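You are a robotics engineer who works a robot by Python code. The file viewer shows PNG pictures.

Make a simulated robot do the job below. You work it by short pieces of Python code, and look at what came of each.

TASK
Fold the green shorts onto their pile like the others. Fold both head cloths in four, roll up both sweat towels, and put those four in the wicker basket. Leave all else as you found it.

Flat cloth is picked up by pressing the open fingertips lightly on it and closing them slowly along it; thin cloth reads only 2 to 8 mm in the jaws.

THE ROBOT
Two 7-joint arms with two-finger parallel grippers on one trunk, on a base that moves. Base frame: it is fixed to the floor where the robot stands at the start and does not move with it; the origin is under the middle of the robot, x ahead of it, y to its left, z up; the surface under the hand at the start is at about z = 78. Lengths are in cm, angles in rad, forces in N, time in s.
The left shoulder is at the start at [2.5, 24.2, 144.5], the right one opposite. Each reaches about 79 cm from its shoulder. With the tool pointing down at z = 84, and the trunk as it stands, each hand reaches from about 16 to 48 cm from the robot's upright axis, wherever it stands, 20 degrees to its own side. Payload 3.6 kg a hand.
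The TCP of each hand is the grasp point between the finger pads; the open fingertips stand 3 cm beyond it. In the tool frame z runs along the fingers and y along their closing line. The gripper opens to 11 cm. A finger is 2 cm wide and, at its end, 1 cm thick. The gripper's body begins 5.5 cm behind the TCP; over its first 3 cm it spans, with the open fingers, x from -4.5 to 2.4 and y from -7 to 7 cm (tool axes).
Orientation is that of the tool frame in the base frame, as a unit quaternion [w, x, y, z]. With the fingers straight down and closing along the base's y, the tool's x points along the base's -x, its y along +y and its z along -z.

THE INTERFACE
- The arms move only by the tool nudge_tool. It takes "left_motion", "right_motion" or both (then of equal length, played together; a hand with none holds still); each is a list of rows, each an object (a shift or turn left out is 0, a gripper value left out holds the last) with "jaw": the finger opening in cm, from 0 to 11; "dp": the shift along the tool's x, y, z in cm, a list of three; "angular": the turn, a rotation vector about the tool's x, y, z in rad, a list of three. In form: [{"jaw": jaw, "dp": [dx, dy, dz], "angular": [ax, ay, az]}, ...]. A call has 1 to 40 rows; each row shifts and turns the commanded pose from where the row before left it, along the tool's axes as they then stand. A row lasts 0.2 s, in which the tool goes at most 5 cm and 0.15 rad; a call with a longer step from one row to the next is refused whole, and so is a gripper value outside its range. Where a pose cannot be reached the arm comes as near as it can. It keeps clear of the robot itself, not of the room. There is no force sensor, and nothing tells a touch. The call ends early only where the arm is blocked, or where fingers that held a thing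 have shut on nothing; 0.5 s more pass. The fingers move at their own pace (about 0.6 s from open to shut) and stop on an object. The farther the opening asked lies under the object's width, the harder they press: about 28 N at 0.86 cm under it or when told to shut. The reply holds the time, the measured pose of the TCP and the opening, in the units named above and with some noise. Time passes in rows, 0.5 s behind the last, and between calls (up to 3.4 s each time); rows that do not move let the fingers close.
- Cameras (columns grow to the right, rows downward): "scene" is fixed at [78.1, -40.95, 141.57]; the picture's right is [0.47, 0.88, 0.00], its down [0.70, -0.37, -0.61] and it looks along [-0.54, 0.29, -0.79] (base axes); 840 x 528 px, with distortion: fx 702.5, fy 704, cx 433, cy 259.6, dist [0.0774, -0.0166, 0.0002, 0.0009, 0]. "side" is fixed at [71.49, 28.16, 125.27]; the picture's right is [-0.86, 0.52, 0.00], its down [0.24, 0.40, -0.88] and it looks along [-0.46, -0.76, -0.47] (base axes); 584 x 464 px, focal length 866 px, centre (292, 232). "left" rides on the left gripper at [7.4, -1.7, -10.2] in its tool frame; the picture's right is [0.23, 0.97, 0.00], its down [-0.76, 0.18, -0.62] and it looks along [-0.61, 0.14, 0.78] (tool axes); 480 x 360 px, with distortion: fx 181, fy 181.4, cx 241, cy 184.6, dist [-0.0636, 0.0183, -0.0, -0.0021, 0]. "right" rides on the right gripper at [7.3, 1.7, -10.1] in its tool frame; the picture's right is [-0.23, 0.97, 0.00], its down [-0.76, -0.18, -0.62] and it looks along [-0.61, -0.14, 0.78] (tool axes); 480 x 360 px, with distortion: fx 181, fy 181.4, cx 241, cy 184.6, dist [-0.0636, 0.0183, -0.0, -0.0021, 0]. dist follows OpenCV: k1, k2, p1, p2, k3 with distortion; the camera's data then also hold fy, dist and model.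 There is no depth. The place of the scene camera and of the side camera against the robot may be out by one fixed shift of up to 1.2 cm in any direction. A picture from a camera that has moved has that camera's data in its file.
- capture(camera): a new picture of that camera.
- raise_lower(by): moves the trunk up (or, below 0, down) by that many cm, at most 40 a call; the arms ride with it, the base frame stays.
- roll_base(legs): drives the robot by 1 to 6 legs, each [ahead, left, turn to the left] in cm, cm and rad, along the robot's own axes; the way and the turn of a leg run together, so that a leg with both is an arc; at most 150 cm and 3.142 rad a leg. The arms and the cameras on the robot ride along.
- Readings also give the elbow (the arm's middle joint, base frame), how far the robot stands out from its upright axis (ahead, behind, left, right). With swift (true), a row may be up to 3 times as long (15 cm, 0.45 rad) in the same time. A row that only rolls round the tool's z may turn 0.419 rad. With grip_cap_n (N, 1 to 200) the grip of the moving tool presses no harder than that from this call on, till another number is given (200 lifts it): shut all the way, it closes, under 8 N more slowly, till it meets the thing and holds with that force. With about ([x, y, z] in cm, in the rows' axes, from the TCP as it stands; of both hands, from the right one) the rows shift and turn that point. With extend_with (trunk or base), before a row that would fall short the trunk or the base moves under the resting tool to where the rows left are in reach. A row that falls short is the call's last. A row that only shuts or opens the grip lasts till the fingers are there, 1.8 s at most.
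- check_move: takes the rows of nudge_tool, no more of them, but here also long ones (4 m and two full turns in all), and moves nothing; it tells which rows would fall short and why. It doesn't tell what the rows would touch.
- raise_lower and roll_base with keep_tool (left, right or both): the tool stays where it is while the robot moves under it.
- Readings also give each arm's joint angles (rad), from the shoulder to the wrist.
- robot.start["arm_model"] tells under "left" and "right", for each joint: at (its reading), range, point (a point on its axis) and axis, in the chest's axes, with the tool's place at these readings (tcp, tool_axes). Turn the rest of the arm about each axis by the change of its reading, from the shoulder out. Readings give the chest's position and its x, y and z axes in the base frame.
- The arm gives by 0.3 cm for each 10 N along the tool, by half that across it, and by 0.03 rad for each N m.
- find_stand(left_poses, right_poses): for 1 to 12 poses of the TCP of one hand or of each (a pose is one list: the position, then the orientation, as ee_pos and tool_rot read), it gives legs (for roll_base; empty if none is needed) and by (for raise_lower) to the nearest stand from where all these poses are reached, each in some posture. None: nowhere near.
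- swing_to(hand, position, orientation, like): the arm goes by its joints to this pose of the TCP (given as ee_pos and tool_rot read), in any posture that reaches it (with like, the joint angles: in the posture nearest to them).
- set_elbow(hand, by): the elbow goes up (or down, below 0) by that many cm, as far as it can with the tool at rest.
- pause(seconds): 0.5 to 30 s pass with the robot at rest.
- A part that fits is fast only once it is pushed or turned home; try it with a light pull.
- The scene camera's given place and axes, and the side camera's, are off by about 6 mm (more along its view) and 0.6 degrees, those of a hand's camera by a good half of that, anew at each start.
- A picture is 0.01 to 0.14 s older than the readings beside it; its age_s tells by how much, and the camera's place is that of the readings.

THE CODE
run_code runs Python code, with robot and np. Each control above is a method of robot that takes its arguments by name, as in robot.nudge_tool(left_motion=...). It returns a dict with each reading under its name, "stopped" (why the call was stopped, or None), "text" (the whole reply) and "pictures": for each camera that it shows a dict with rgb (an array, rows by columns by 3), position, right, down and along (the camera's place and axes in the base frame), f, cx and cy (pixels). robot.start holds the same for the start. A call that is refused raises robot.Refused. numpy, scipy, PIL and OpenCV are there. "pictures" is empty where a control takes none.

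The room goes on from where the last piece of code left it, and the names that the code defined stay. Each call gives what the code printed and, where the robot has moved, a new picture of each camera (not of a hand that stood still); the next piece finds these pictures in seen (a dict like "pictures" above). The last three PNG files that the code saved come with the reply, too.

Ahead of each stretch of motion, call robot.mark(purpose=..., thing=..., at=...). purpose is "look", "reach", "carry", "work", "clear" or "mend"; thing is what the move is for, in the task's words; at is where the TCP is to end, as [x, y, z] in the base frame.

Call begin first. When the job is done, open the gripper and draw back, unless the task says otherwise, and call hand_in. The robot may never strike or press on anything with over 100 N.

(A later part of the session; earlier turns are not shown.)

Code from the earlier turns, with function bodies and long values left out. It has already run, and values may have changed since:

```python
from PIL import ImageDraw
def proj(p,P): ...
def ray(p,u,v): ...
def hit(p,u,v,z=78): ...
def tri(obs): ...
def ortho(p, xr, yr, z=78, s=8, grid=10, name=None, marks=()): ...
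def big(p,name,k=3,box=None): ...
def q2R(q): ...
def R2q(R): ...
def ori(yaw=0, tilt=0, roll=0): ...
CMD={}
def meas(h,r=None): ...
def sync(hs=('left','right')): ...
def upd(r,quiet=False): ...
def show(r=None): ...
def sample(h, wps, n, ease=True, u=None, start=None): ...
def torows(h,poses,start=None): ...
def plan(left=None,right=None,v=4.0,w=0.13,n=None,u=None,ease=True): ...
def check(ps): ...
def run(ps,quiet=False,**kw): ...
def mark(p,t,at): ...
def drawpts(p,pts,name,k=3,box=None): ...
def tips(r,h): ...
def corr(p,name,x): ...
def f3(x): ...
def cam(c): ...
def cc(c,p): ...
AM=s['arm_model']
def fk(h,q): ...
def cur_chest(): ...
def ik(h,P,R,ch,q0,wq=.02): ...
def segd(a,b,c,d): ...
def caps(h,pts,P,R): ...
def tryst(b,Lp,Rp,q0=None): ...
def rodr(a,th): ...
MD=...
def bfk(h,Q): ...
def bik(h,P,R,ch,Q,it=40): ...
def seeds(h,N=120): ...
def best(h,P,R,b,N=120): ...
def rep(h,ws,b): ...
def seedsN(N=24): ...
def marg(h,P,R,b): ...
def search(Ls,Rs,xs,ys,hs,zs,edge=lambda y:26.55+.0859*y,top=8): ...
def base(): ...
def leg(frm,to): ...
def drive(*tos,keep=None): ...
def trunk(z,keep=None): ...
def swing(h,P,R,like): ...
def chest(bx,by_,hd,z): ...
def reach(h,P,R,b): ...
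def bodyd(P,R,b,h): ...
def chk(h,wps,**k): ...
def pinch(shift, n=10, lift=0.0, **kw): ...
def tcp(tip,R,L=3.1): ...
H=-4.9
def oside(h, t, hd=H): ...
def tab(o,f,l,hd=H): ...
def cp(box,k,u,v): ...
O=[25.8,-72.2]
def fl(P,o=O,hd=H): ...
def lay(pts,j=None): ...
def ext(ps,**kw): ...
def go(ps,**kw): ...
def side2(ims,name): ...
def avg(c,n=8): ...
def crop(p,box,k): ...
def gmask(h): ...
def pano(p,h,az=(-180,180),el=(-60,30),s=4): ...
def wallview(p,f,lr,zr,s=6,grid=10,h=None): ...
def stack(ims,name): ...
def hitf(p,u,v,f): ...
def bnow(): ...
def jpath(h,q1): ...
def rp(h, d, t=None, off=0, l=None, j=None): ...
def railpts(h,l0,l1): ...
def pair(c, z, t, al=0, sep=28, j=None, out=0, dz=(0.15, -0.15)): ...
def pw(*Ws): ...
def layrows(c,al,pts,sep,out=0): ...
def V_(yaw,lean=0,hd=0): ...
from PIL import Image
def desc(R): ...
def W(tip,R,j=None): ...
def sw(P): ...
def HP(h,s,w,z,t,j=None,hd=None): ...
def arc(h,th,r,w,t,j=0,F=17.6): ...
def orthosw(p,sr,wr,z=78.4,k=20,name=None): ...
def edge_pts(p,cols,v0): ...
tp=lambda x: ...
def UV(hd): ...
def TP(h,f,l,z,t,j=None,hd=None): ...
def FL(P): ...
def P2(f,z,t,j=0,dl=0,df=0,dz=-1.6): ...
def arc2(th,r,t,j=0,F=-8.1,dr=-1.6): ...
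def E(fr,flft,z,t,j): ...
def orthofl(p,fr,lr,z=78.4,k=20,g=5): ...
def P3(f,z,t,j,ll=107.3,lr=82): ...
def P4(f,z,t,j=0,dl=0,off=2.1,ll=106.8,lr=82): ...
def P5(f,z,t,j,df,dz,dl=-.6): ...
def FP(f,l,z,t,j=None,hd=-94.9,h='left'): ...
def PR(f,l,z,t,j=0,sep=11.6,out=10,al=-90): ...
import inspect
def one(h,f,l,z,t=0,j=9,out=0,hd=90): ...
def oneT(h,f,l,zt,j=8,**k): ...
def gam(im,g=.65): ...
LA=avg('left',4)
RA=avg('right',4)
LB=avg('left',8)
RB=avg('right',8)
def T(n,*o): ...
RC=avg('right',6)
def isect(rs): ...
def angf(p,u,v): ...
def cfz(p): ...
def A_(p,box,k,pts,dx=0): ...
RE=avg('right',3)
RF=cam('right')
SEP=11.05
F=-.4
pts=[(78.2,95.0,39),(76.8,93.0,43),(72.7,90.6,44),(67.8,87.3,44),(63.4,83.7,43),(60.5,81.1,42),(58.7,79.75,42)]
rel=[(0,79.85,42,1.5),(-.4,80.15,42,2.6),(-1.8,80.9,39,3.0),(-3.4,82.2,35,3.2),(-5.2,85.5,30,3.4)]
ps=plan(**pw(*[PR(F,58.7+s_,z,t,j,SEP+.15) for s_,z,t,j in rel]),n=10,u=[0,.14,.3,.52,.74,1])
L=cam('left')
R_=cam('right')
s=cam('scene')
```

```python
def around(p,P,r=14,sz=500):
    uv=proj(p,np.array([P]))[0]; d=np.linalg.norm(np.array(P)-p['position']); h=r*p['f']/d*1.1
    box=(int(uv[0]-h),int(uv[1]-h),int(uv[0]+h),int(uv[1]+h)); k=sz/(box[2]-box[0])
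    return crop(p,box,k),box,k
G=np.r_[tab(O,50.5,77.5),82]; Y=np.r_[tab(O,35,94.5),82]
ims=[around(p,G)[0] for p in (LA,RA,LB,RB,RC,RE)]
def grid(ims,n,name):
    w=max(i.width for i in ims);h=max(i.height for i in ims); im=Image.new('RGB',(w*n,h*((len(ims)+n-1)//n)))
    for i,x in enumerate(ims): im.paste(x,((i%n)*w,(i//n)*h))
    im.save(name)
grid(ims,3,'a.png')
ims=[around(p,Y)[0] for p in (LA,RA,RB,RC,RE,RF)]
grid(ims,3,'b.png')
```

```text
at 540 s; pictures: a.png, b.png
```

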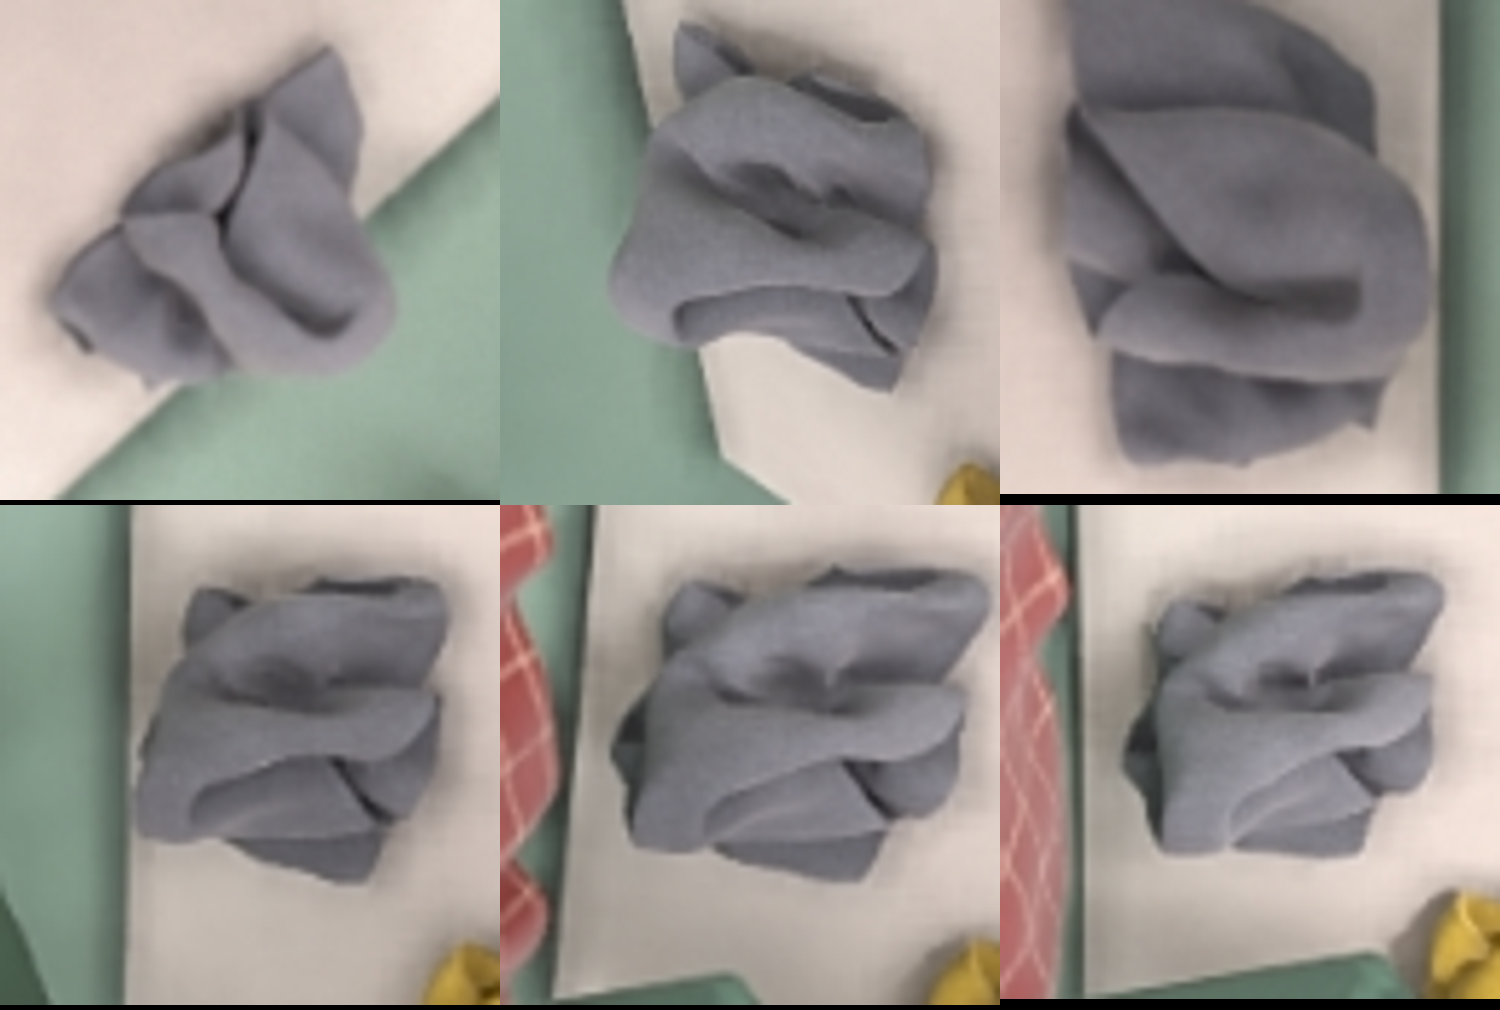

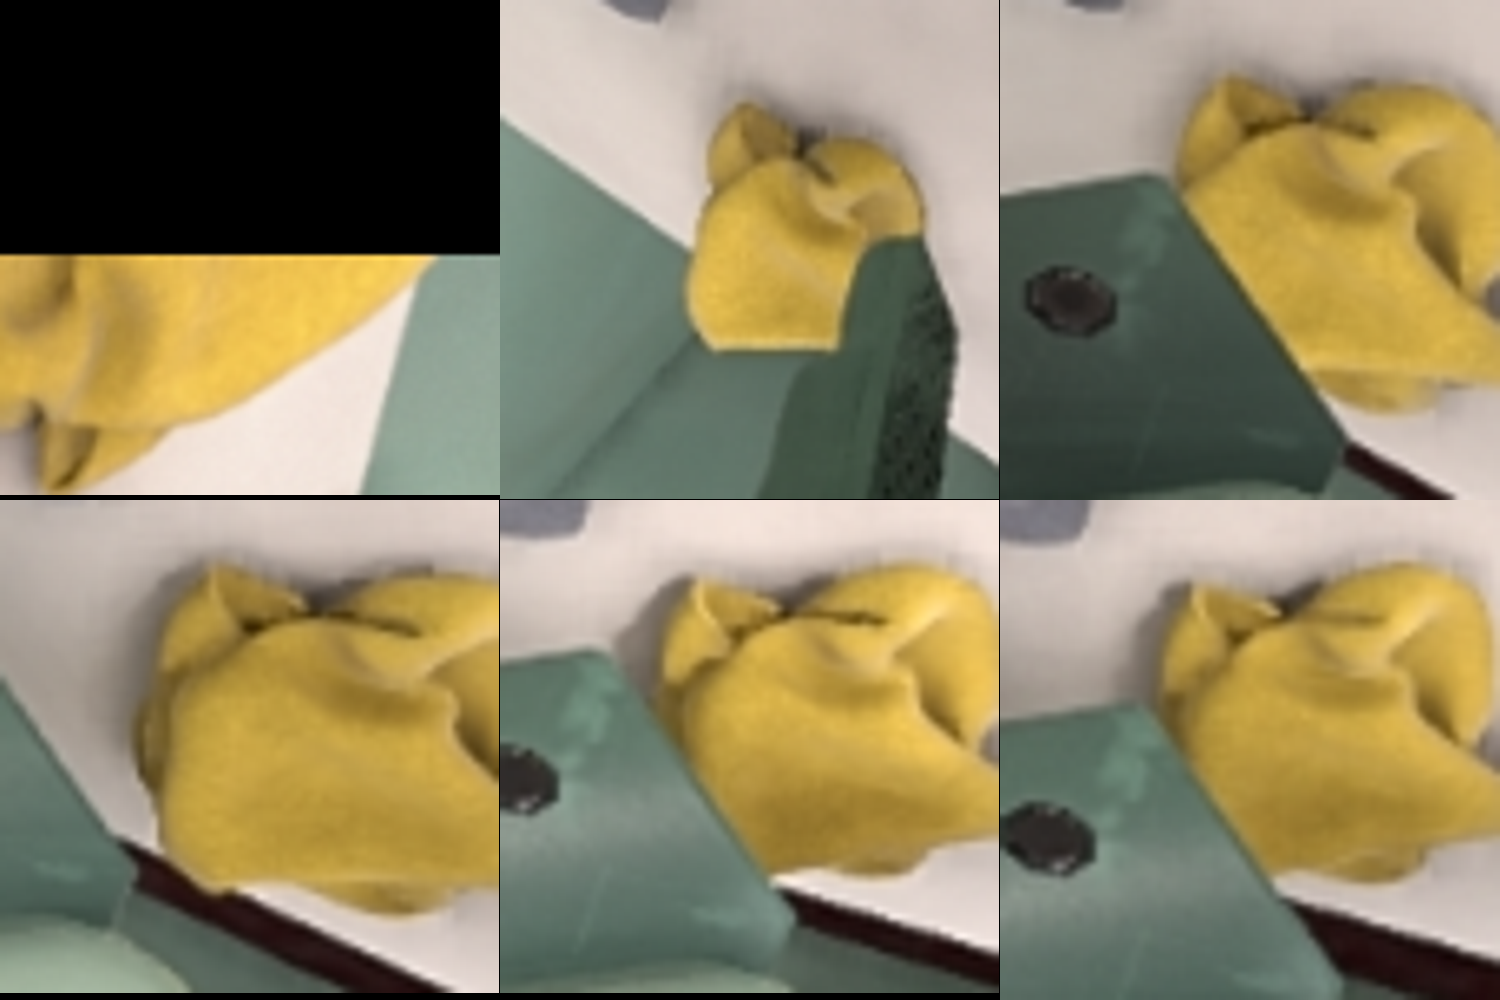

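```python
for h in('left','right'):
    print(h,np.round(MD[h]['lo'],2),np.round(MD[h]['hi'],2))
print({k:(np.round(v,2).tolist() if not isinstance(v,(str,dict)) else v) for k,v in AM['left'].items()})
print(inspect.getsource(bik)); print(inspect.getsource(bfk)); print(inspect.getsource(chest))
```

```text
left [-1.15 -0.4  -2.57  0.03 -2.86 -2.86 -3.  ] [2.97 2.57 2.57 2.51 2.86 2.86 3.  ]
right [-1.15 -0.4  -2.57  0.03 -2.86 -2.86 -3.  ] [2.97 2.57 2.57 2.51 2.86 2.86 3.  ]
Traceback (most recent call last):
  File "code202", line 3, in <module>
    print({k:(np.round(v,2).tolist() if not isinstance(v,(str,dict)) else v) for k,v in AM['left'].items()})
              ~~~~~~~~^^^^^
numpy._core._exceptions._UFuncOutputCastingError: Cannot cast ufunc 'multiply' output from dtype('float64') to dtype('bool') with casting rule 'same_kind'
at 540 s; pictures: none, as the robot has not moved
```

```python
for k,v in AM['left'].items(): print(k,v)
m=MD['left']
for q5 in (0,):
  for q6 in (-2.8,-2,-1.57,-1,0,1,1.57,2,2.8):
    Q=np.array([[0.5,0.3,-1,1.5,q5,q6,0.]]); p,R,pts,ax=bfk('left',Q)
    fa=pts[0,4]-pts[0,3]; 
    z=R[0][:,2] if not hasattr(R,'apply') else R.apply([0,0,1])[0]
    print(q6,'angle tool/forearm axis',round(np.degrees(np.arccos(abs(ax[0,4]@z)*np.sign(ax[0,4]@z)))))
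```

```text
at [0.49131, -0.17052, -0.6456, 1.29469, 0.94457, -2.20749, 1.46433]
range [[-1.15192, 2.96706], [-0.40143, 2.56563], [-2.56563, 2.56563], [0.03491, 2.51327], [-2.86234, 2.86234], [-2.86234, 2.86234], [-3.00197, 3.00197]]
point [[1.95, 17.39, 0.02], [1.95, 24.19, 0.02], [6.31, 22.6, -8.11], [18.38, 17.17, -25.72], [26.15, 11.48, -26.57], [41.0, -0.6, -22.41], [41.09, -0.64, -27.91]]
axis [[0.0, -1.0, 0.0001], [0.8816, 0.0001, 0.4721], [-0.4652, 0.1698, 0.8687], [-0.5944, -0.7872, -0.1644], [-0.758, 0.6167, -0.2125], [-0.8693, -0.0899, 0.486], [-0.017, 0.0063, 0.9998]]
slides [False, False, False, False, False, False, False]
tcp [41.32, -0.72, -41.41]
tool_axes [[-0.9999, -0.0012, -0.017], [-0.0011, 1.0, -0.0064], [0.017, -0.0063, -0.9998]]
-2.8 angle tool/forearm axis 63
-2 angle tool/forearm axis 86
-1.57 angle tool/forearm axis 105
-1 angle tool/forearm axis 131
0 angle tool/forearm axis 180
1 angle tool/forearm axis 131
1.57 angle tool/forearm axis 105
2 angle tool/forearm axis 86
2.8 angle tool/forearm axis 63
at 540 s; pictures: none, as the robot has not moved
```

```python
s=cam('scene'); d_=cam('side'); b=base()
ims=[]
for p,box in ((s,(40,60,360,330)),(d_,(300,60,584,400))):
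    im=crop(p,box,3); dr=ImageDraw.Draw(im)
    for z,rr,c in [(78,10,'red'),(78,14,'yellow'),(68,14,'cyan'),(90,15,'blue')]:
        a=np.linspace(0,2*np.pi,60); P=np.c_[b[0]+rr*np.cos(a),b[1]+rr*np.sin(a),np.full(60,z)]
        uv=(proj(p,P)-box[:2])*3; dr.line([tuple(x) for x in uv],fill=c)
    ims.append(im)
side2(ims,'a.png')
```

```text
at 540 s; pictures: a.png
```

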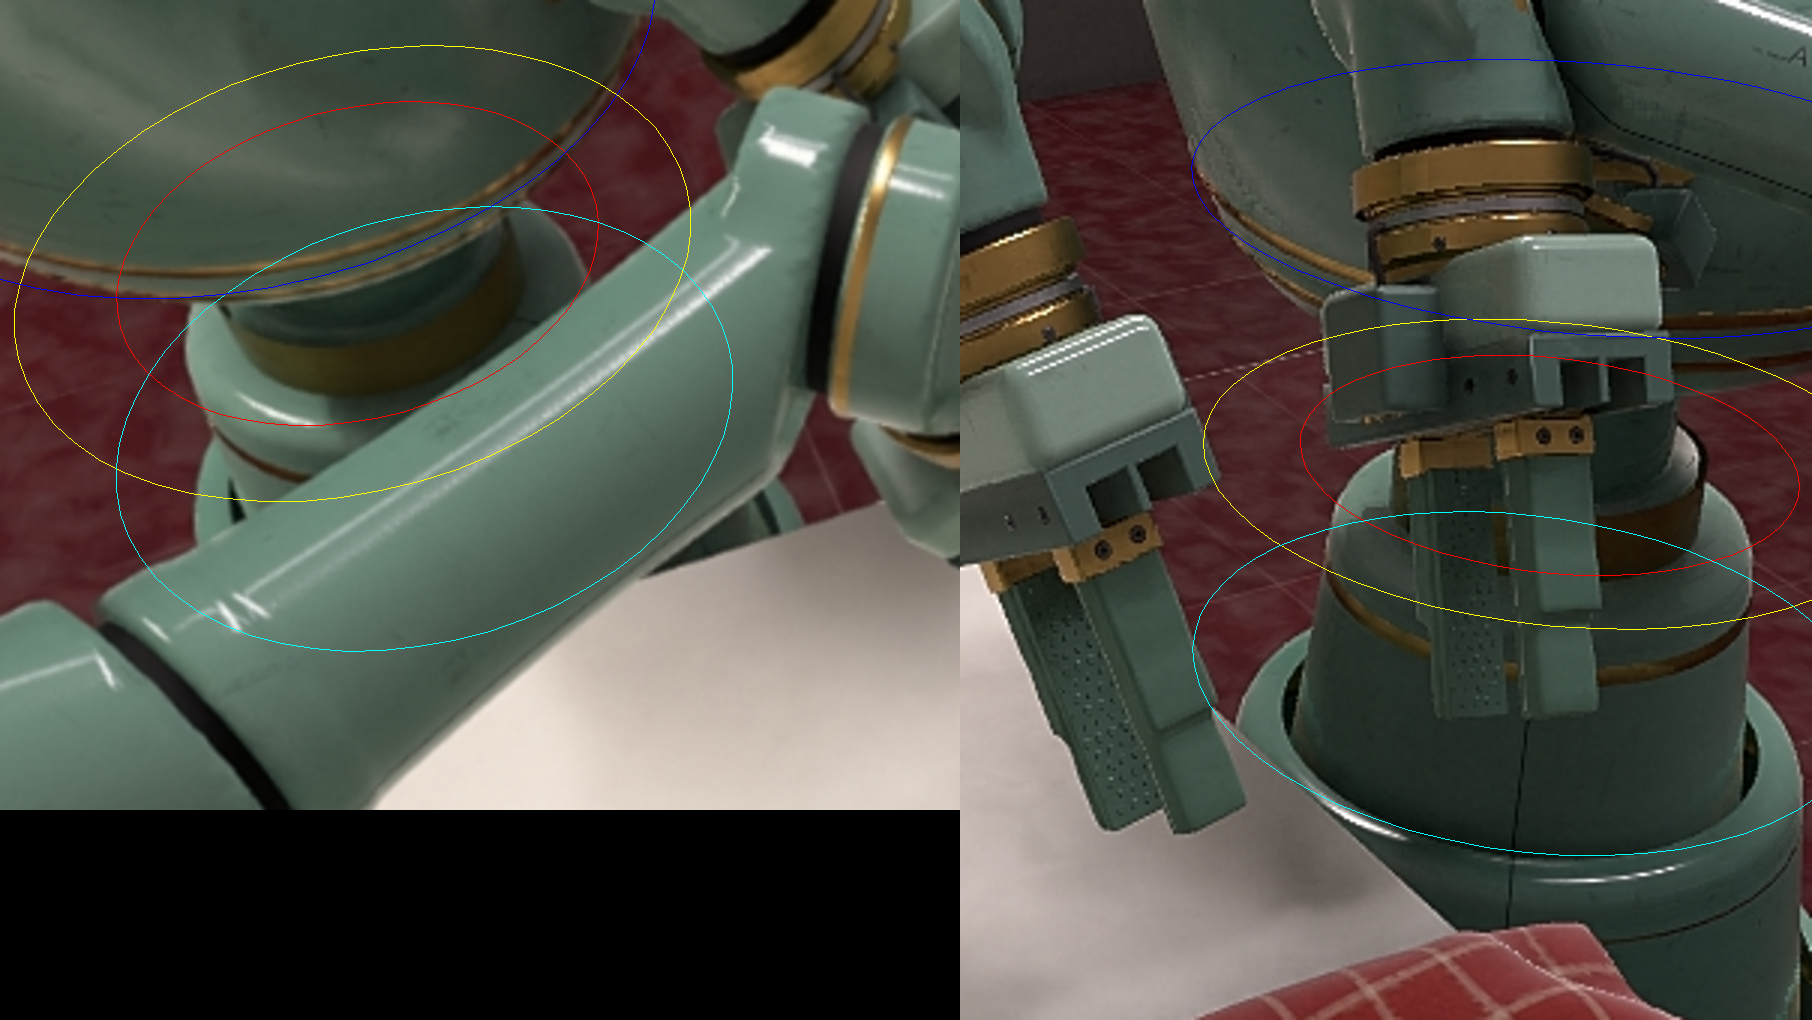

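```python
Y=np.r_[tab(O,33,96),82]
out=[around(p,Y,17,700) for p in (RB,RC,RE)]
side2([o[0] for o in out],'a.png'); print([(o[1],round(o[2],3)) for o in out])
R_=cam('right');L=cam('left')
```

```text
[((334, 174, 426, 266), 7.609), ((368, 186, 458, 276), 7.778), ((344, 177, 434, 267), 7.778)]
at 540 s; pictures: none, as the robot has not moved
```

View a.png

```text
The path a.png is not an absolute path, it should start with `/`. Maybe you meant /a.png?
```

```python
grid([o[0] for o in out],2,'y.png')
```

```text
at 540 s; pictures: y.png
```

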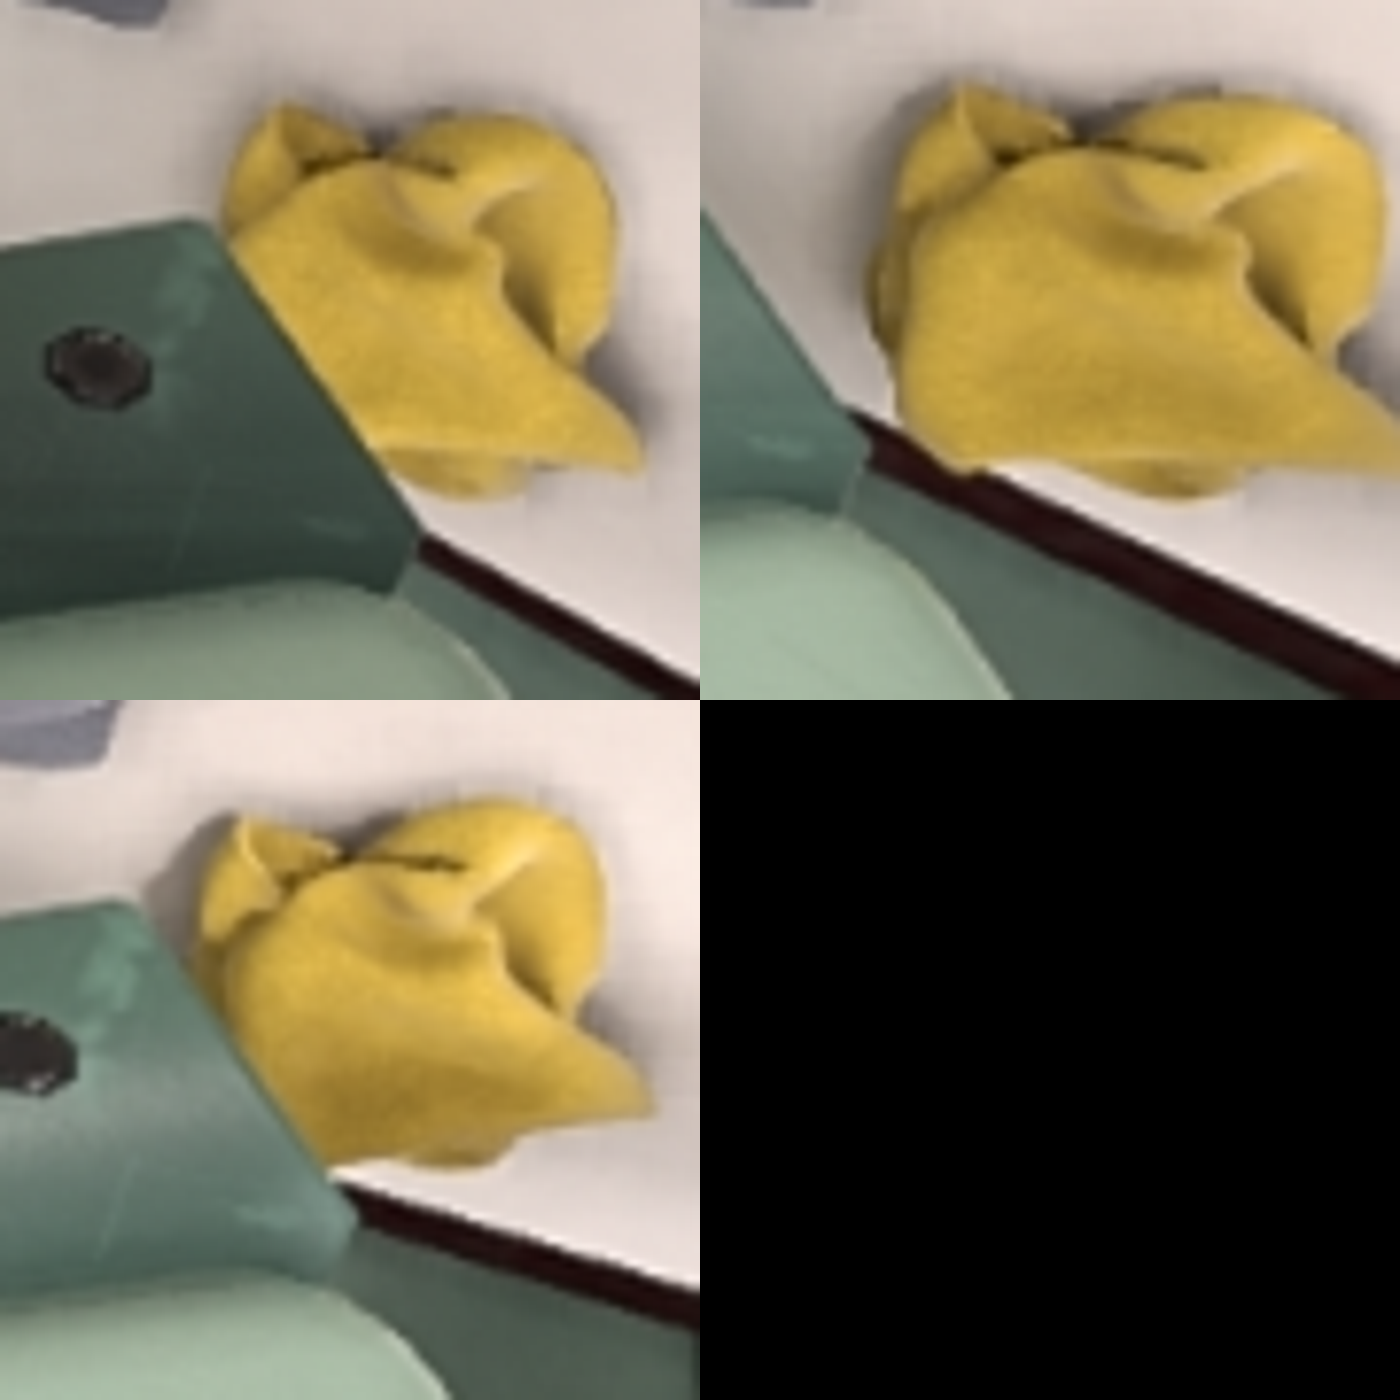

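```python
mark('reach','yellow sweat towel',[*tab(O,25,100),84])
drive((*tab(O,-24,72),H+30))
print(FL(tp(meas('left'))),FL(tp(meas('right'))))
ps=plan(left=[one('left',8,97,92,30,4,4,35),one('left',16,101,94,35,4.5,0,0)],right=[one('right',17,84,92,30,4,4,50),one('right',22,80,96,35,4.5,0,35)],v=3.5,w=.14)
r=go(ps)
L1=avg('left',4);R1=avg('right',4)
out=[around(p,Y,17,760) for p in (L1,R1)]; side2([o[0] for o in out],'a.png'); print([(o[1],round(o[2],3)) for o in out])
```

```text
t 543.9 stopped None base [7.66, 1.54, 0.44] chest [10.66, 3.08, 124.96] trunk [-36.3, 40.0] out [43.0, 31.0, 30.0, 53.0]
  left [36.94 12.87 88.24] err [0. 0. 0.] 0.0 jaw 3.41 q [0.702, 0.054, -1.504, 1.904, 1.253, -2.735, 1.702] el [18.89, 32.3, 99.1]
  right [47.83  7.34 87.95] err [0. 0. 0.] 0.0 jaw 3.45 q [0.723, 0.84, -1.197, 2.096, 1.094, -1.166, -0.782] el [44.61, -31.31, 106.88]
[ 4.9 86.9 85.6] [15.2 82.8 85.3]
every row is in reach
t 546.5 stopped None base [7.65, 1.52, 0.44] chest [10.61, 3.09, 124.96] trunk [-36.3, 40.0] out [52.0, 31.0, 45.0, 52.0]
  left [48.5  27.23 96.62] err [-0.1   0.01  0.08] 0.002 jaw 4.41 q [1.121, 0.572, -1.356, 1.986, 1.084, -1.482, -0.265] el [17.69, 49.1, 110.92]
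  right [53.    4.82 98.57] err [-0.01  0.08  0.03] 0.003 jaw 4.45 q [0.862, 0.782, -1.105, 2.327, 1.131, -1.962, 0.244] el [46.99, -28.8, 108.41]
[((176, 43, 362, 229), 4.086), ((129, 55, 301, 227), 4.419)]
at 546 s; pictures: scene, right, left, side, a.png
```

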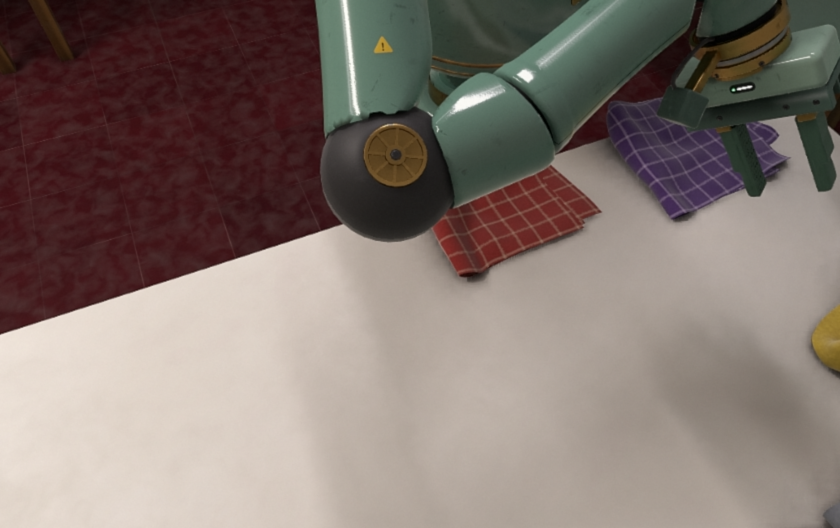

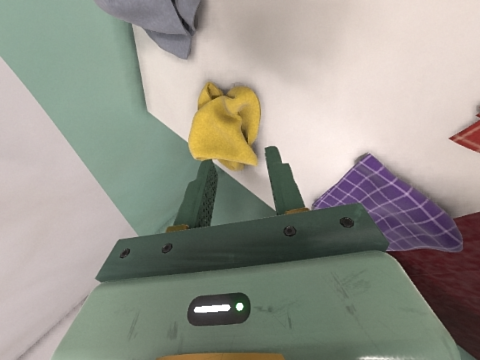

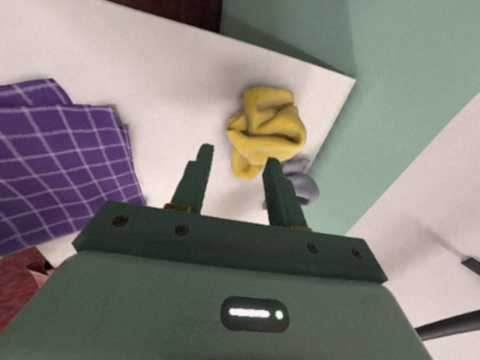

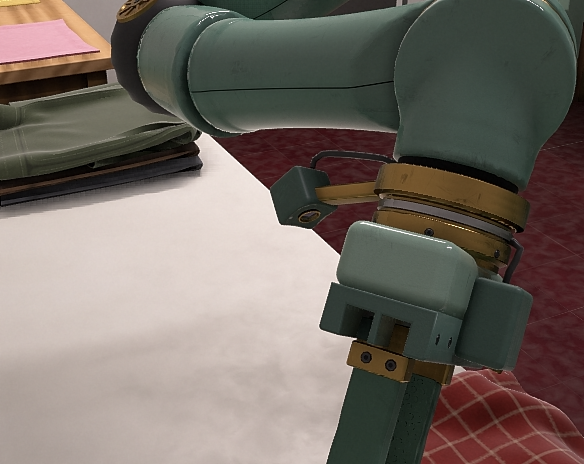

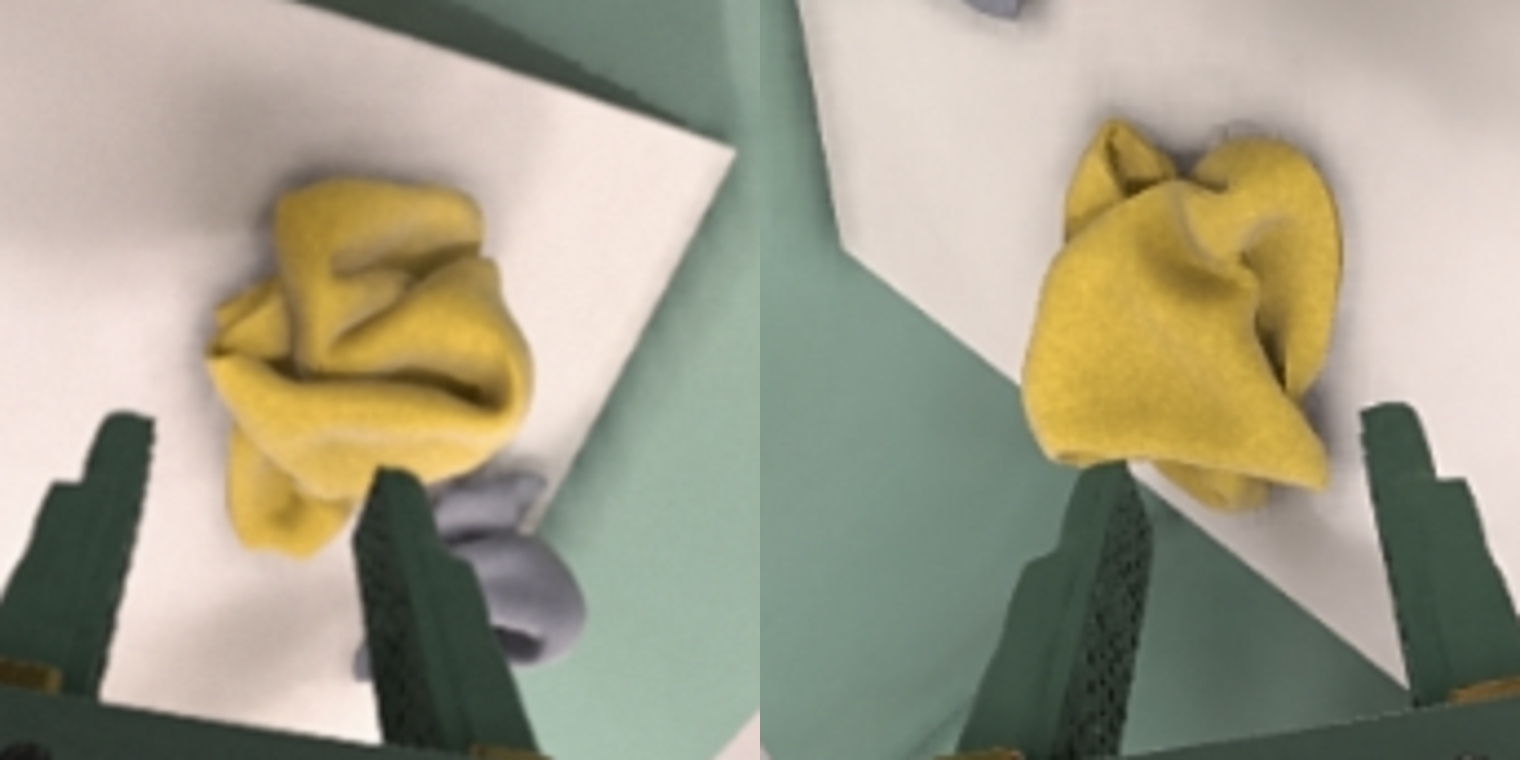

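```python
bL,kL=out[0][1],out[0][2]; bR,kR=out[1][1],out[1][2]
X=T('tip',(L1,*cp(bL,kL,208,356)),(R1,*cp(bR,kR,1325-760,488)))
T('tip2',(RB,*cp((334,174),7.609,640,470)),(R1,*cp(bR,kR,1325-760,488)),(L1,*cp(bL,kL,208,356)))
T('top',(L1,*cp(bL,kL,520,410)),(R1,*cp(bR,kR,1055-760,458)))
T('ridge mid',(L1,*cp(bL,kL,330,400)),(R1,*cp(bR,kR,1225-760,470)))
T('notch',(L1,*cp(bL,kL,325,497)),(R1,*cp(bR,kR,1252-760,275)))
```

```text
tip [23.7 96.8 80. ] [0.36 0.36]
tip2 [23.6 96.8 80. ] [0.17 0.28 0.44]
top [34.  97.9 87.9] [0.64 0.64]
ridge mid [27.7 96.4 83.4] [0.46 0.46]
notch [31.2 89.  80.8] [1.14 1.14]
at 546 s; pictures: none, as the robot has not moved
```

```python
def VP(f,l,z,yaw,lean=0,j=None,hd=0):
    R=V_(H+yaw,lean,H+hd); return (tcp(np.r_[tab(O,f,l),z],R),R,j)
mark('reach','yellow sweat towel',VP(26.3,96.5,79.7,0,28)[0])
ps=plan(left=[VP(20,98.5,90,-35,30,4.5),VP(23.5,96.7,85,0,28,4.5)],v=3,w=.14)
r=go(ps)
L2=avg('left',3); big(L2,'a.png',4,(130,40,370,240))
```

```text
every row is in reach
t 549.6 stopped None base [7.65, 1.52, 0.44] chest [10.61, 3.07, 124.97] trunk [-36.3, 40.0] out [56.0, 31.0, 34.0, 52.0]
  left [55.98 22.22 87.81] err [-0.04 -0.04  0.07] 0.002 jaw 4.41 q [0.899, 0.161, -1.138, 1.419, 0.953, -1.473, 0.979] el [22.19, 37.81, 104.01]
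  right [52.98  4.83 98.56] err [-0.03  0.09  0.02] 0.003 jaw 4.45 q [0.862, 0.78, -1.105, 2.327, 1.131, -1.962, 0.244] el [47.01, -28.7, 108.39]
at 550 s; pictures: scene, left, side, a.png
```

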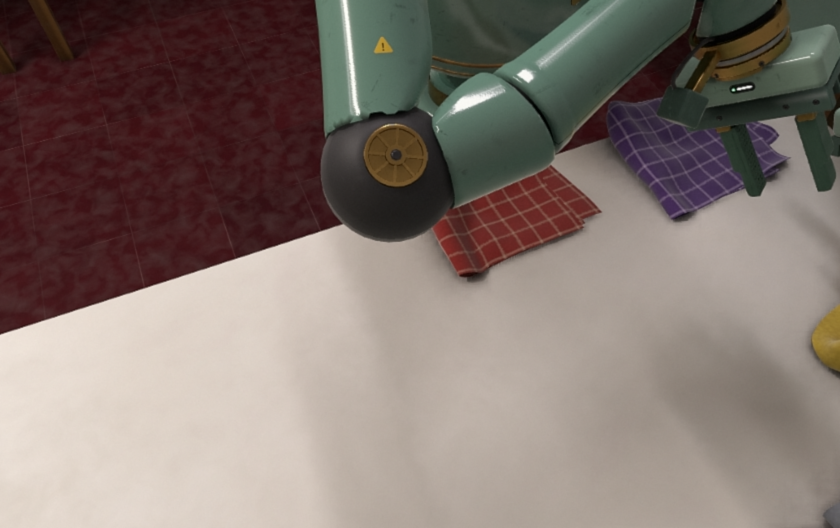

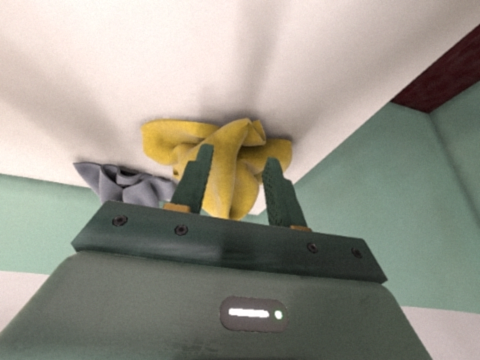

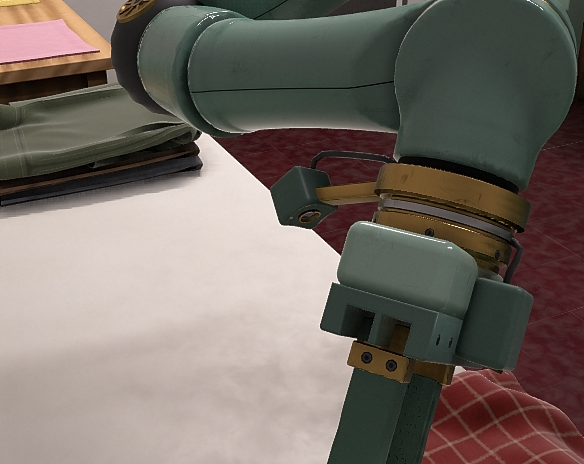

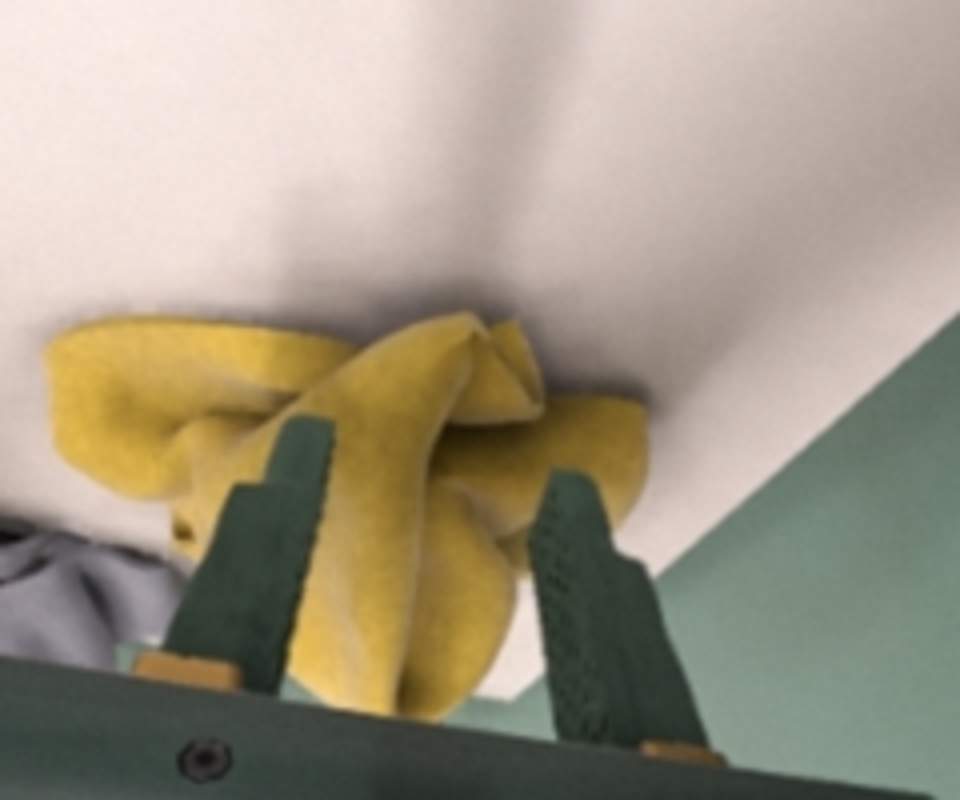

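```python
ps=plan(left=[VP(26.0,96.4,79.8,0,28,4.5)],v=1.8); r=go(ps)
mark('work','yellow sweat towel',CMD['left'][0])
r=pinch({'left':[0,0,0]},n=2)
L3=avg('left',2); big(L3,'a.png',4,(130,40,370,240))
```

```text
every row is in reach
t 551.0 stopped None base [7.65, 1.52, 0.44] chest [10.59, 3.07, 125.0] trunk [-36.3, 40.0] out [58.0, 31.0, 31.0, 52.0]
  left [58.41 21.72 82.6 ] err [-0.08 -0.03  0.06] 0.004 jaw 4.41 q [0.894, 0.052, -1.169, 1.129, 0.859, -1.236, 0.829] el [23.51, 34.71, 103.79]
  right [52.97  4.84 98.57] err [-0.04  0.1   0.03] 0.003 jaw 4.45 q [0.862, 0.78, -1.105, 2.327, 1.131, -1.962, 0.244] el [47.01, -28.7, 108.39]
t 553.2 stopped None base [7.65, 1.52, 0.44] chest [10.59, 3.07, 125.0] trunk [-36.3, 40.0] out [57.0, 31.0, 31.0, 52.0]
  left [58.45 21.75 82.6 ] err [-0.04 -0.    0.06] 0.002 jaw 0.48 q [0.895, 0.051, -1.168, 1.126, 0.862, -1.237, 0.826] el [23.6, 34.58, 103.81]
  right [52.98  4.83 98.56] err [-0.03  0.09  0.02] 0.003 jaw 4.45 q [0.862, 0.78, -1.105, 2.327, 1.131, -1.962, 0.244] el [47.01, -28.81, 108.4]
at 553 s; pictures: scene, left, side, a.png
```

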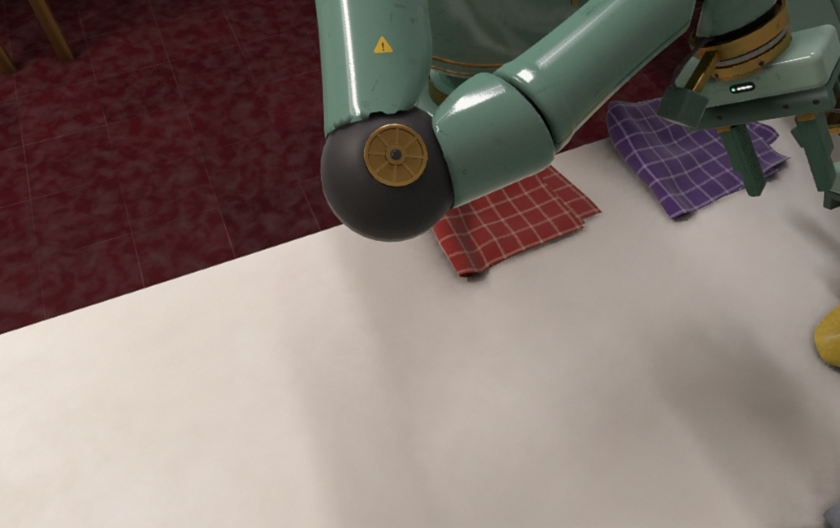

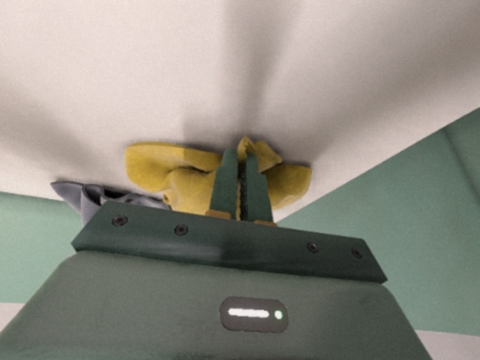

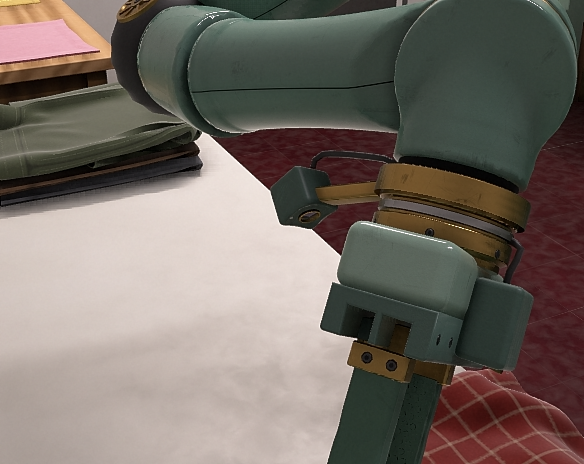

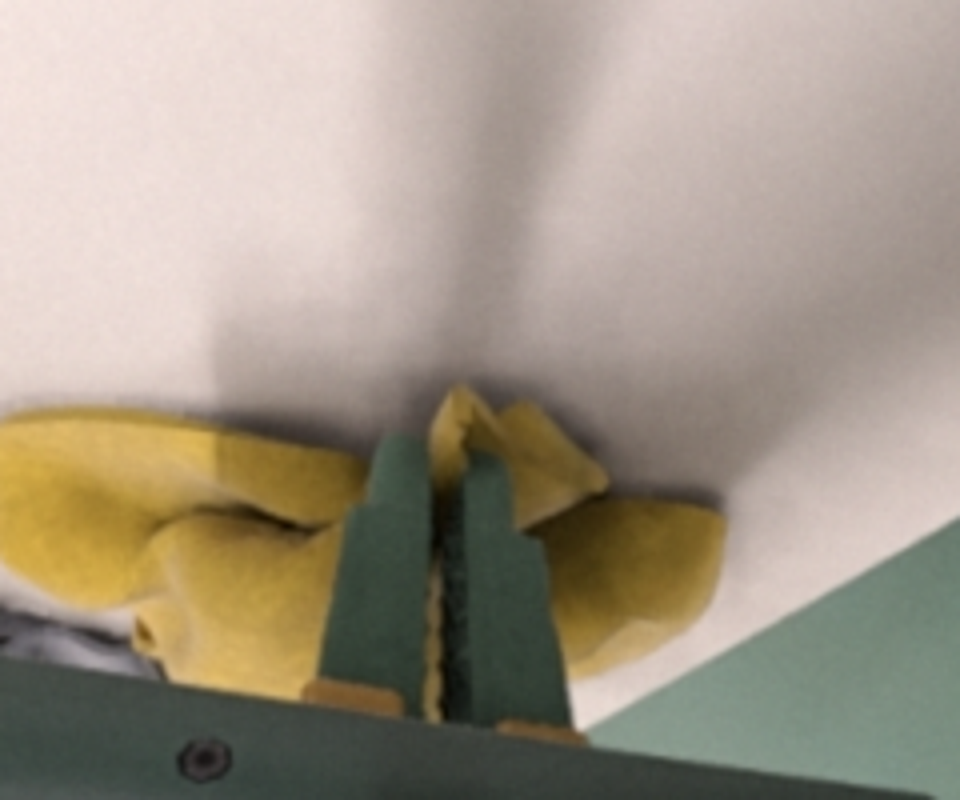

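```python
mark('carry','yellow sweat towel',[*tab(O,27,93),138])
ps=plan(left=[VP(27.5,95.5,90,0,30,0),VP(29,94,105,0,42,0),VP(29,93,116,0,55,0)],v=3.5); r=go(ps)
trunk(148)
R2=cam('right')
```

```text
every row is in reach
t 556.5 stopped None base [7.65, 1.52, 0.44] chest [10.59, 3.08, 125.03] trunk [-36.3, 40.0] out [58.0, 31.0, 31.0, 52.0]
  left [ 60.03  18.19 117.88] err [-0.08 -0.01  0.1 ] 0.005 jaw 0.48 q [1.222, 0.063, -0.932, 1.749, 1.021, -1.778, 1.23] el [28.51, 37.8, 112.91]
  right [52.98  4.77 98.61] err [-0.03  0.03  0.07] 0.003 jaw 4.45 q [0.862, 0.784, -1.105, 2.328, 1.131, -1.96, 0.244] el [47.01, -28.8, 108.49]
t 560.1 stopped None base [7.65, 1.52, 0.44] chest [7.77, 1.73, 147.92] trunk [-59.3, 17.0] out [58.0, 31.0, 31.0, 51.0]
  left [ 60.06  18.18 140.73] err [0. 0. 0.] 0.0 jaw 0.48 q [1.072, -0.023, -0.803, 1.621, 0.927, -1.735, 1.037] el [25.99, 33.8, 134.6]
  right [ 53.02   4.79 121.47] err [0. 0. 0.] 0.0 jaw 4.45 q [0.834, 0.761, -1.121, 2.213, 1.124, -1.868, 0.161] el [45.0, -29.12, 132.32]
at 560 s; pictures: scene, right, left, side
```

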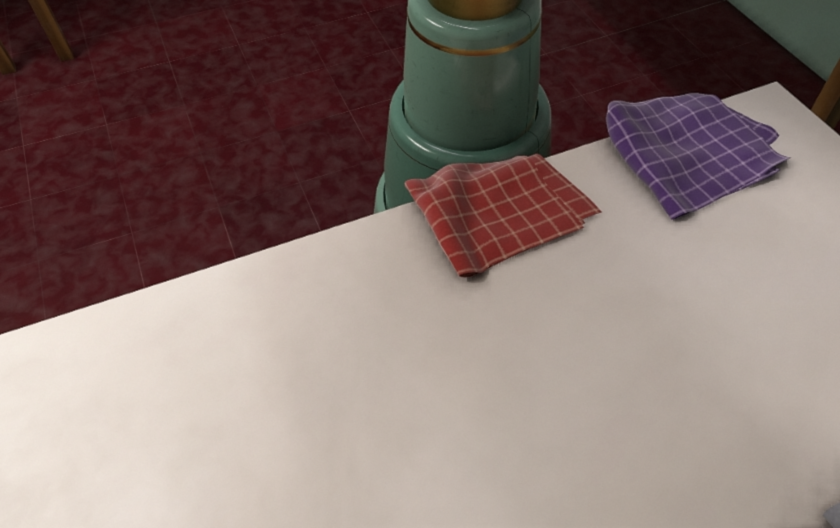

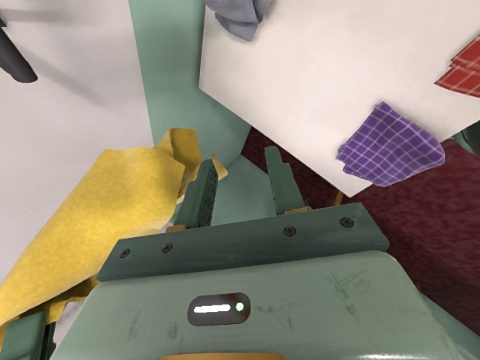

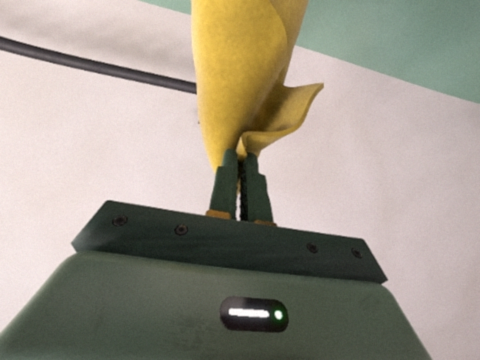

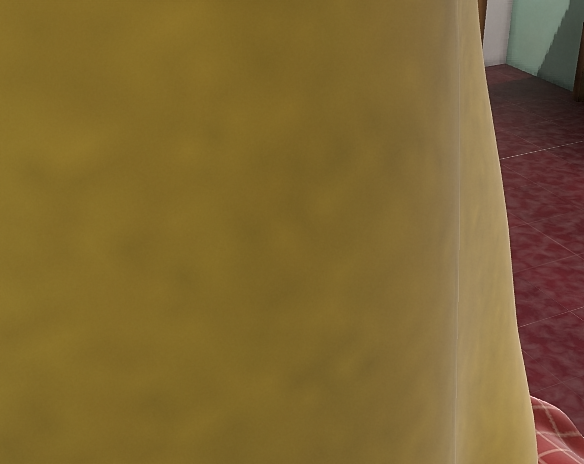

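```python
mark('carry','yellow sweat towel',[*tab(O,17,46),140])
drive((*tab(O,-33,34),H+20))
print(FL(tp(meas('left'))),FL(tp(meas('right'))))
```

```text
t 564.3 stopped None base [-4.28, -35.35, 0.262] chest [-4.3, -35.21, 147.92] trunk [-59.3, 17.0] out [58.0, 32.0, 31.0, 51.0]
  left [ 50.05 -28.14 140.82] err [0. 0. 0.] 0.0 jaw 0.48 q [1.073, -0.024, -0.803, 1.62, 0.929, -1.738, 1.04] el [19.3, -6.69, 134.59]
  right [ 40.83 -40.12 121.53] err [0. 0. 0.] 0.0 jaw 4.45 q [0.834, 0.763, -1.119, 2.213, 1.124, -1.868, 0.159] el [27.1, -72.09, 132.41]
[ 22.9  45.5 139. ] [ 13.8  34.  119. ]
at 564 s; pictures: scene, right, left, side
```

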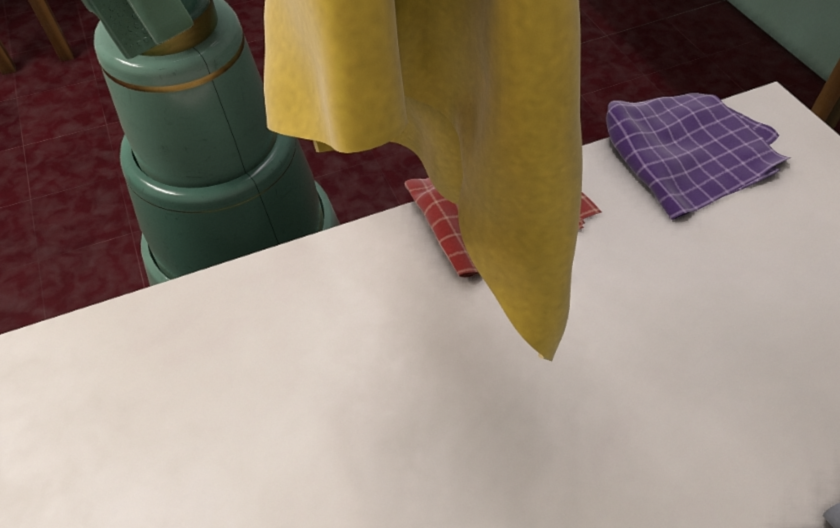

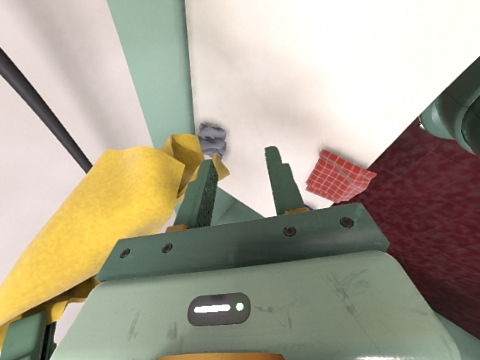

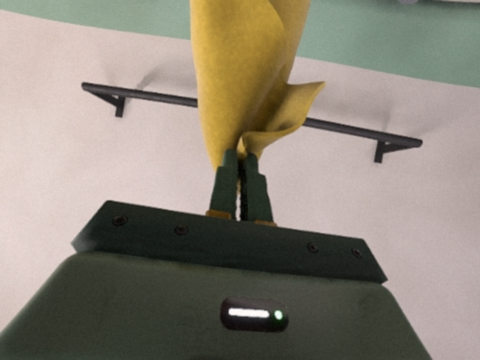

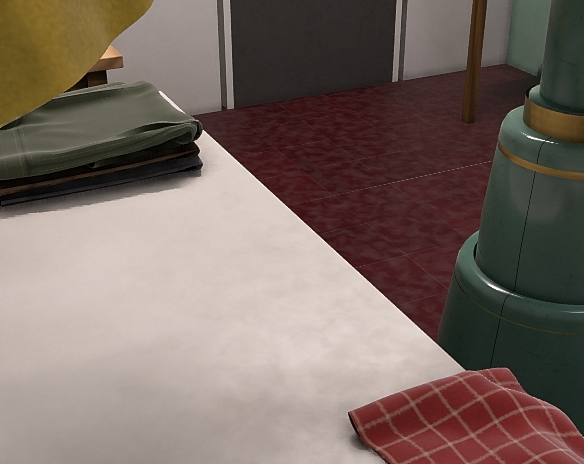

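```python
s=avg('scene',3); R2=avg('right',4); L2=avg('left',3); d_=avg('side',2)
bx=(0,100,260,360); crop(R2,bx,4.5).save('a.png'); crop(s,(240,0,620,380),2.8).save('b.png')
T('low',(s,552,361),(R2,221,180)); T('c2',(s,267,129),(R2,106,150)); T('c3',(s,317,152),(R2,155,148))
T('near corner',(L2,324,82),(R2,0,325))
```

```text
low [ 27.9  54.1 103.5] [5.27 5.27]
c2 [ 27.9  37.4 123.8] [0.33 0.33]
c3 [ 25.7  39.2 119.5] [0.07 0.07]
near corner [ 20.8  47.2 136.5] [4.62 4.62]
at 570 s; pictures: a.png, b.png
```

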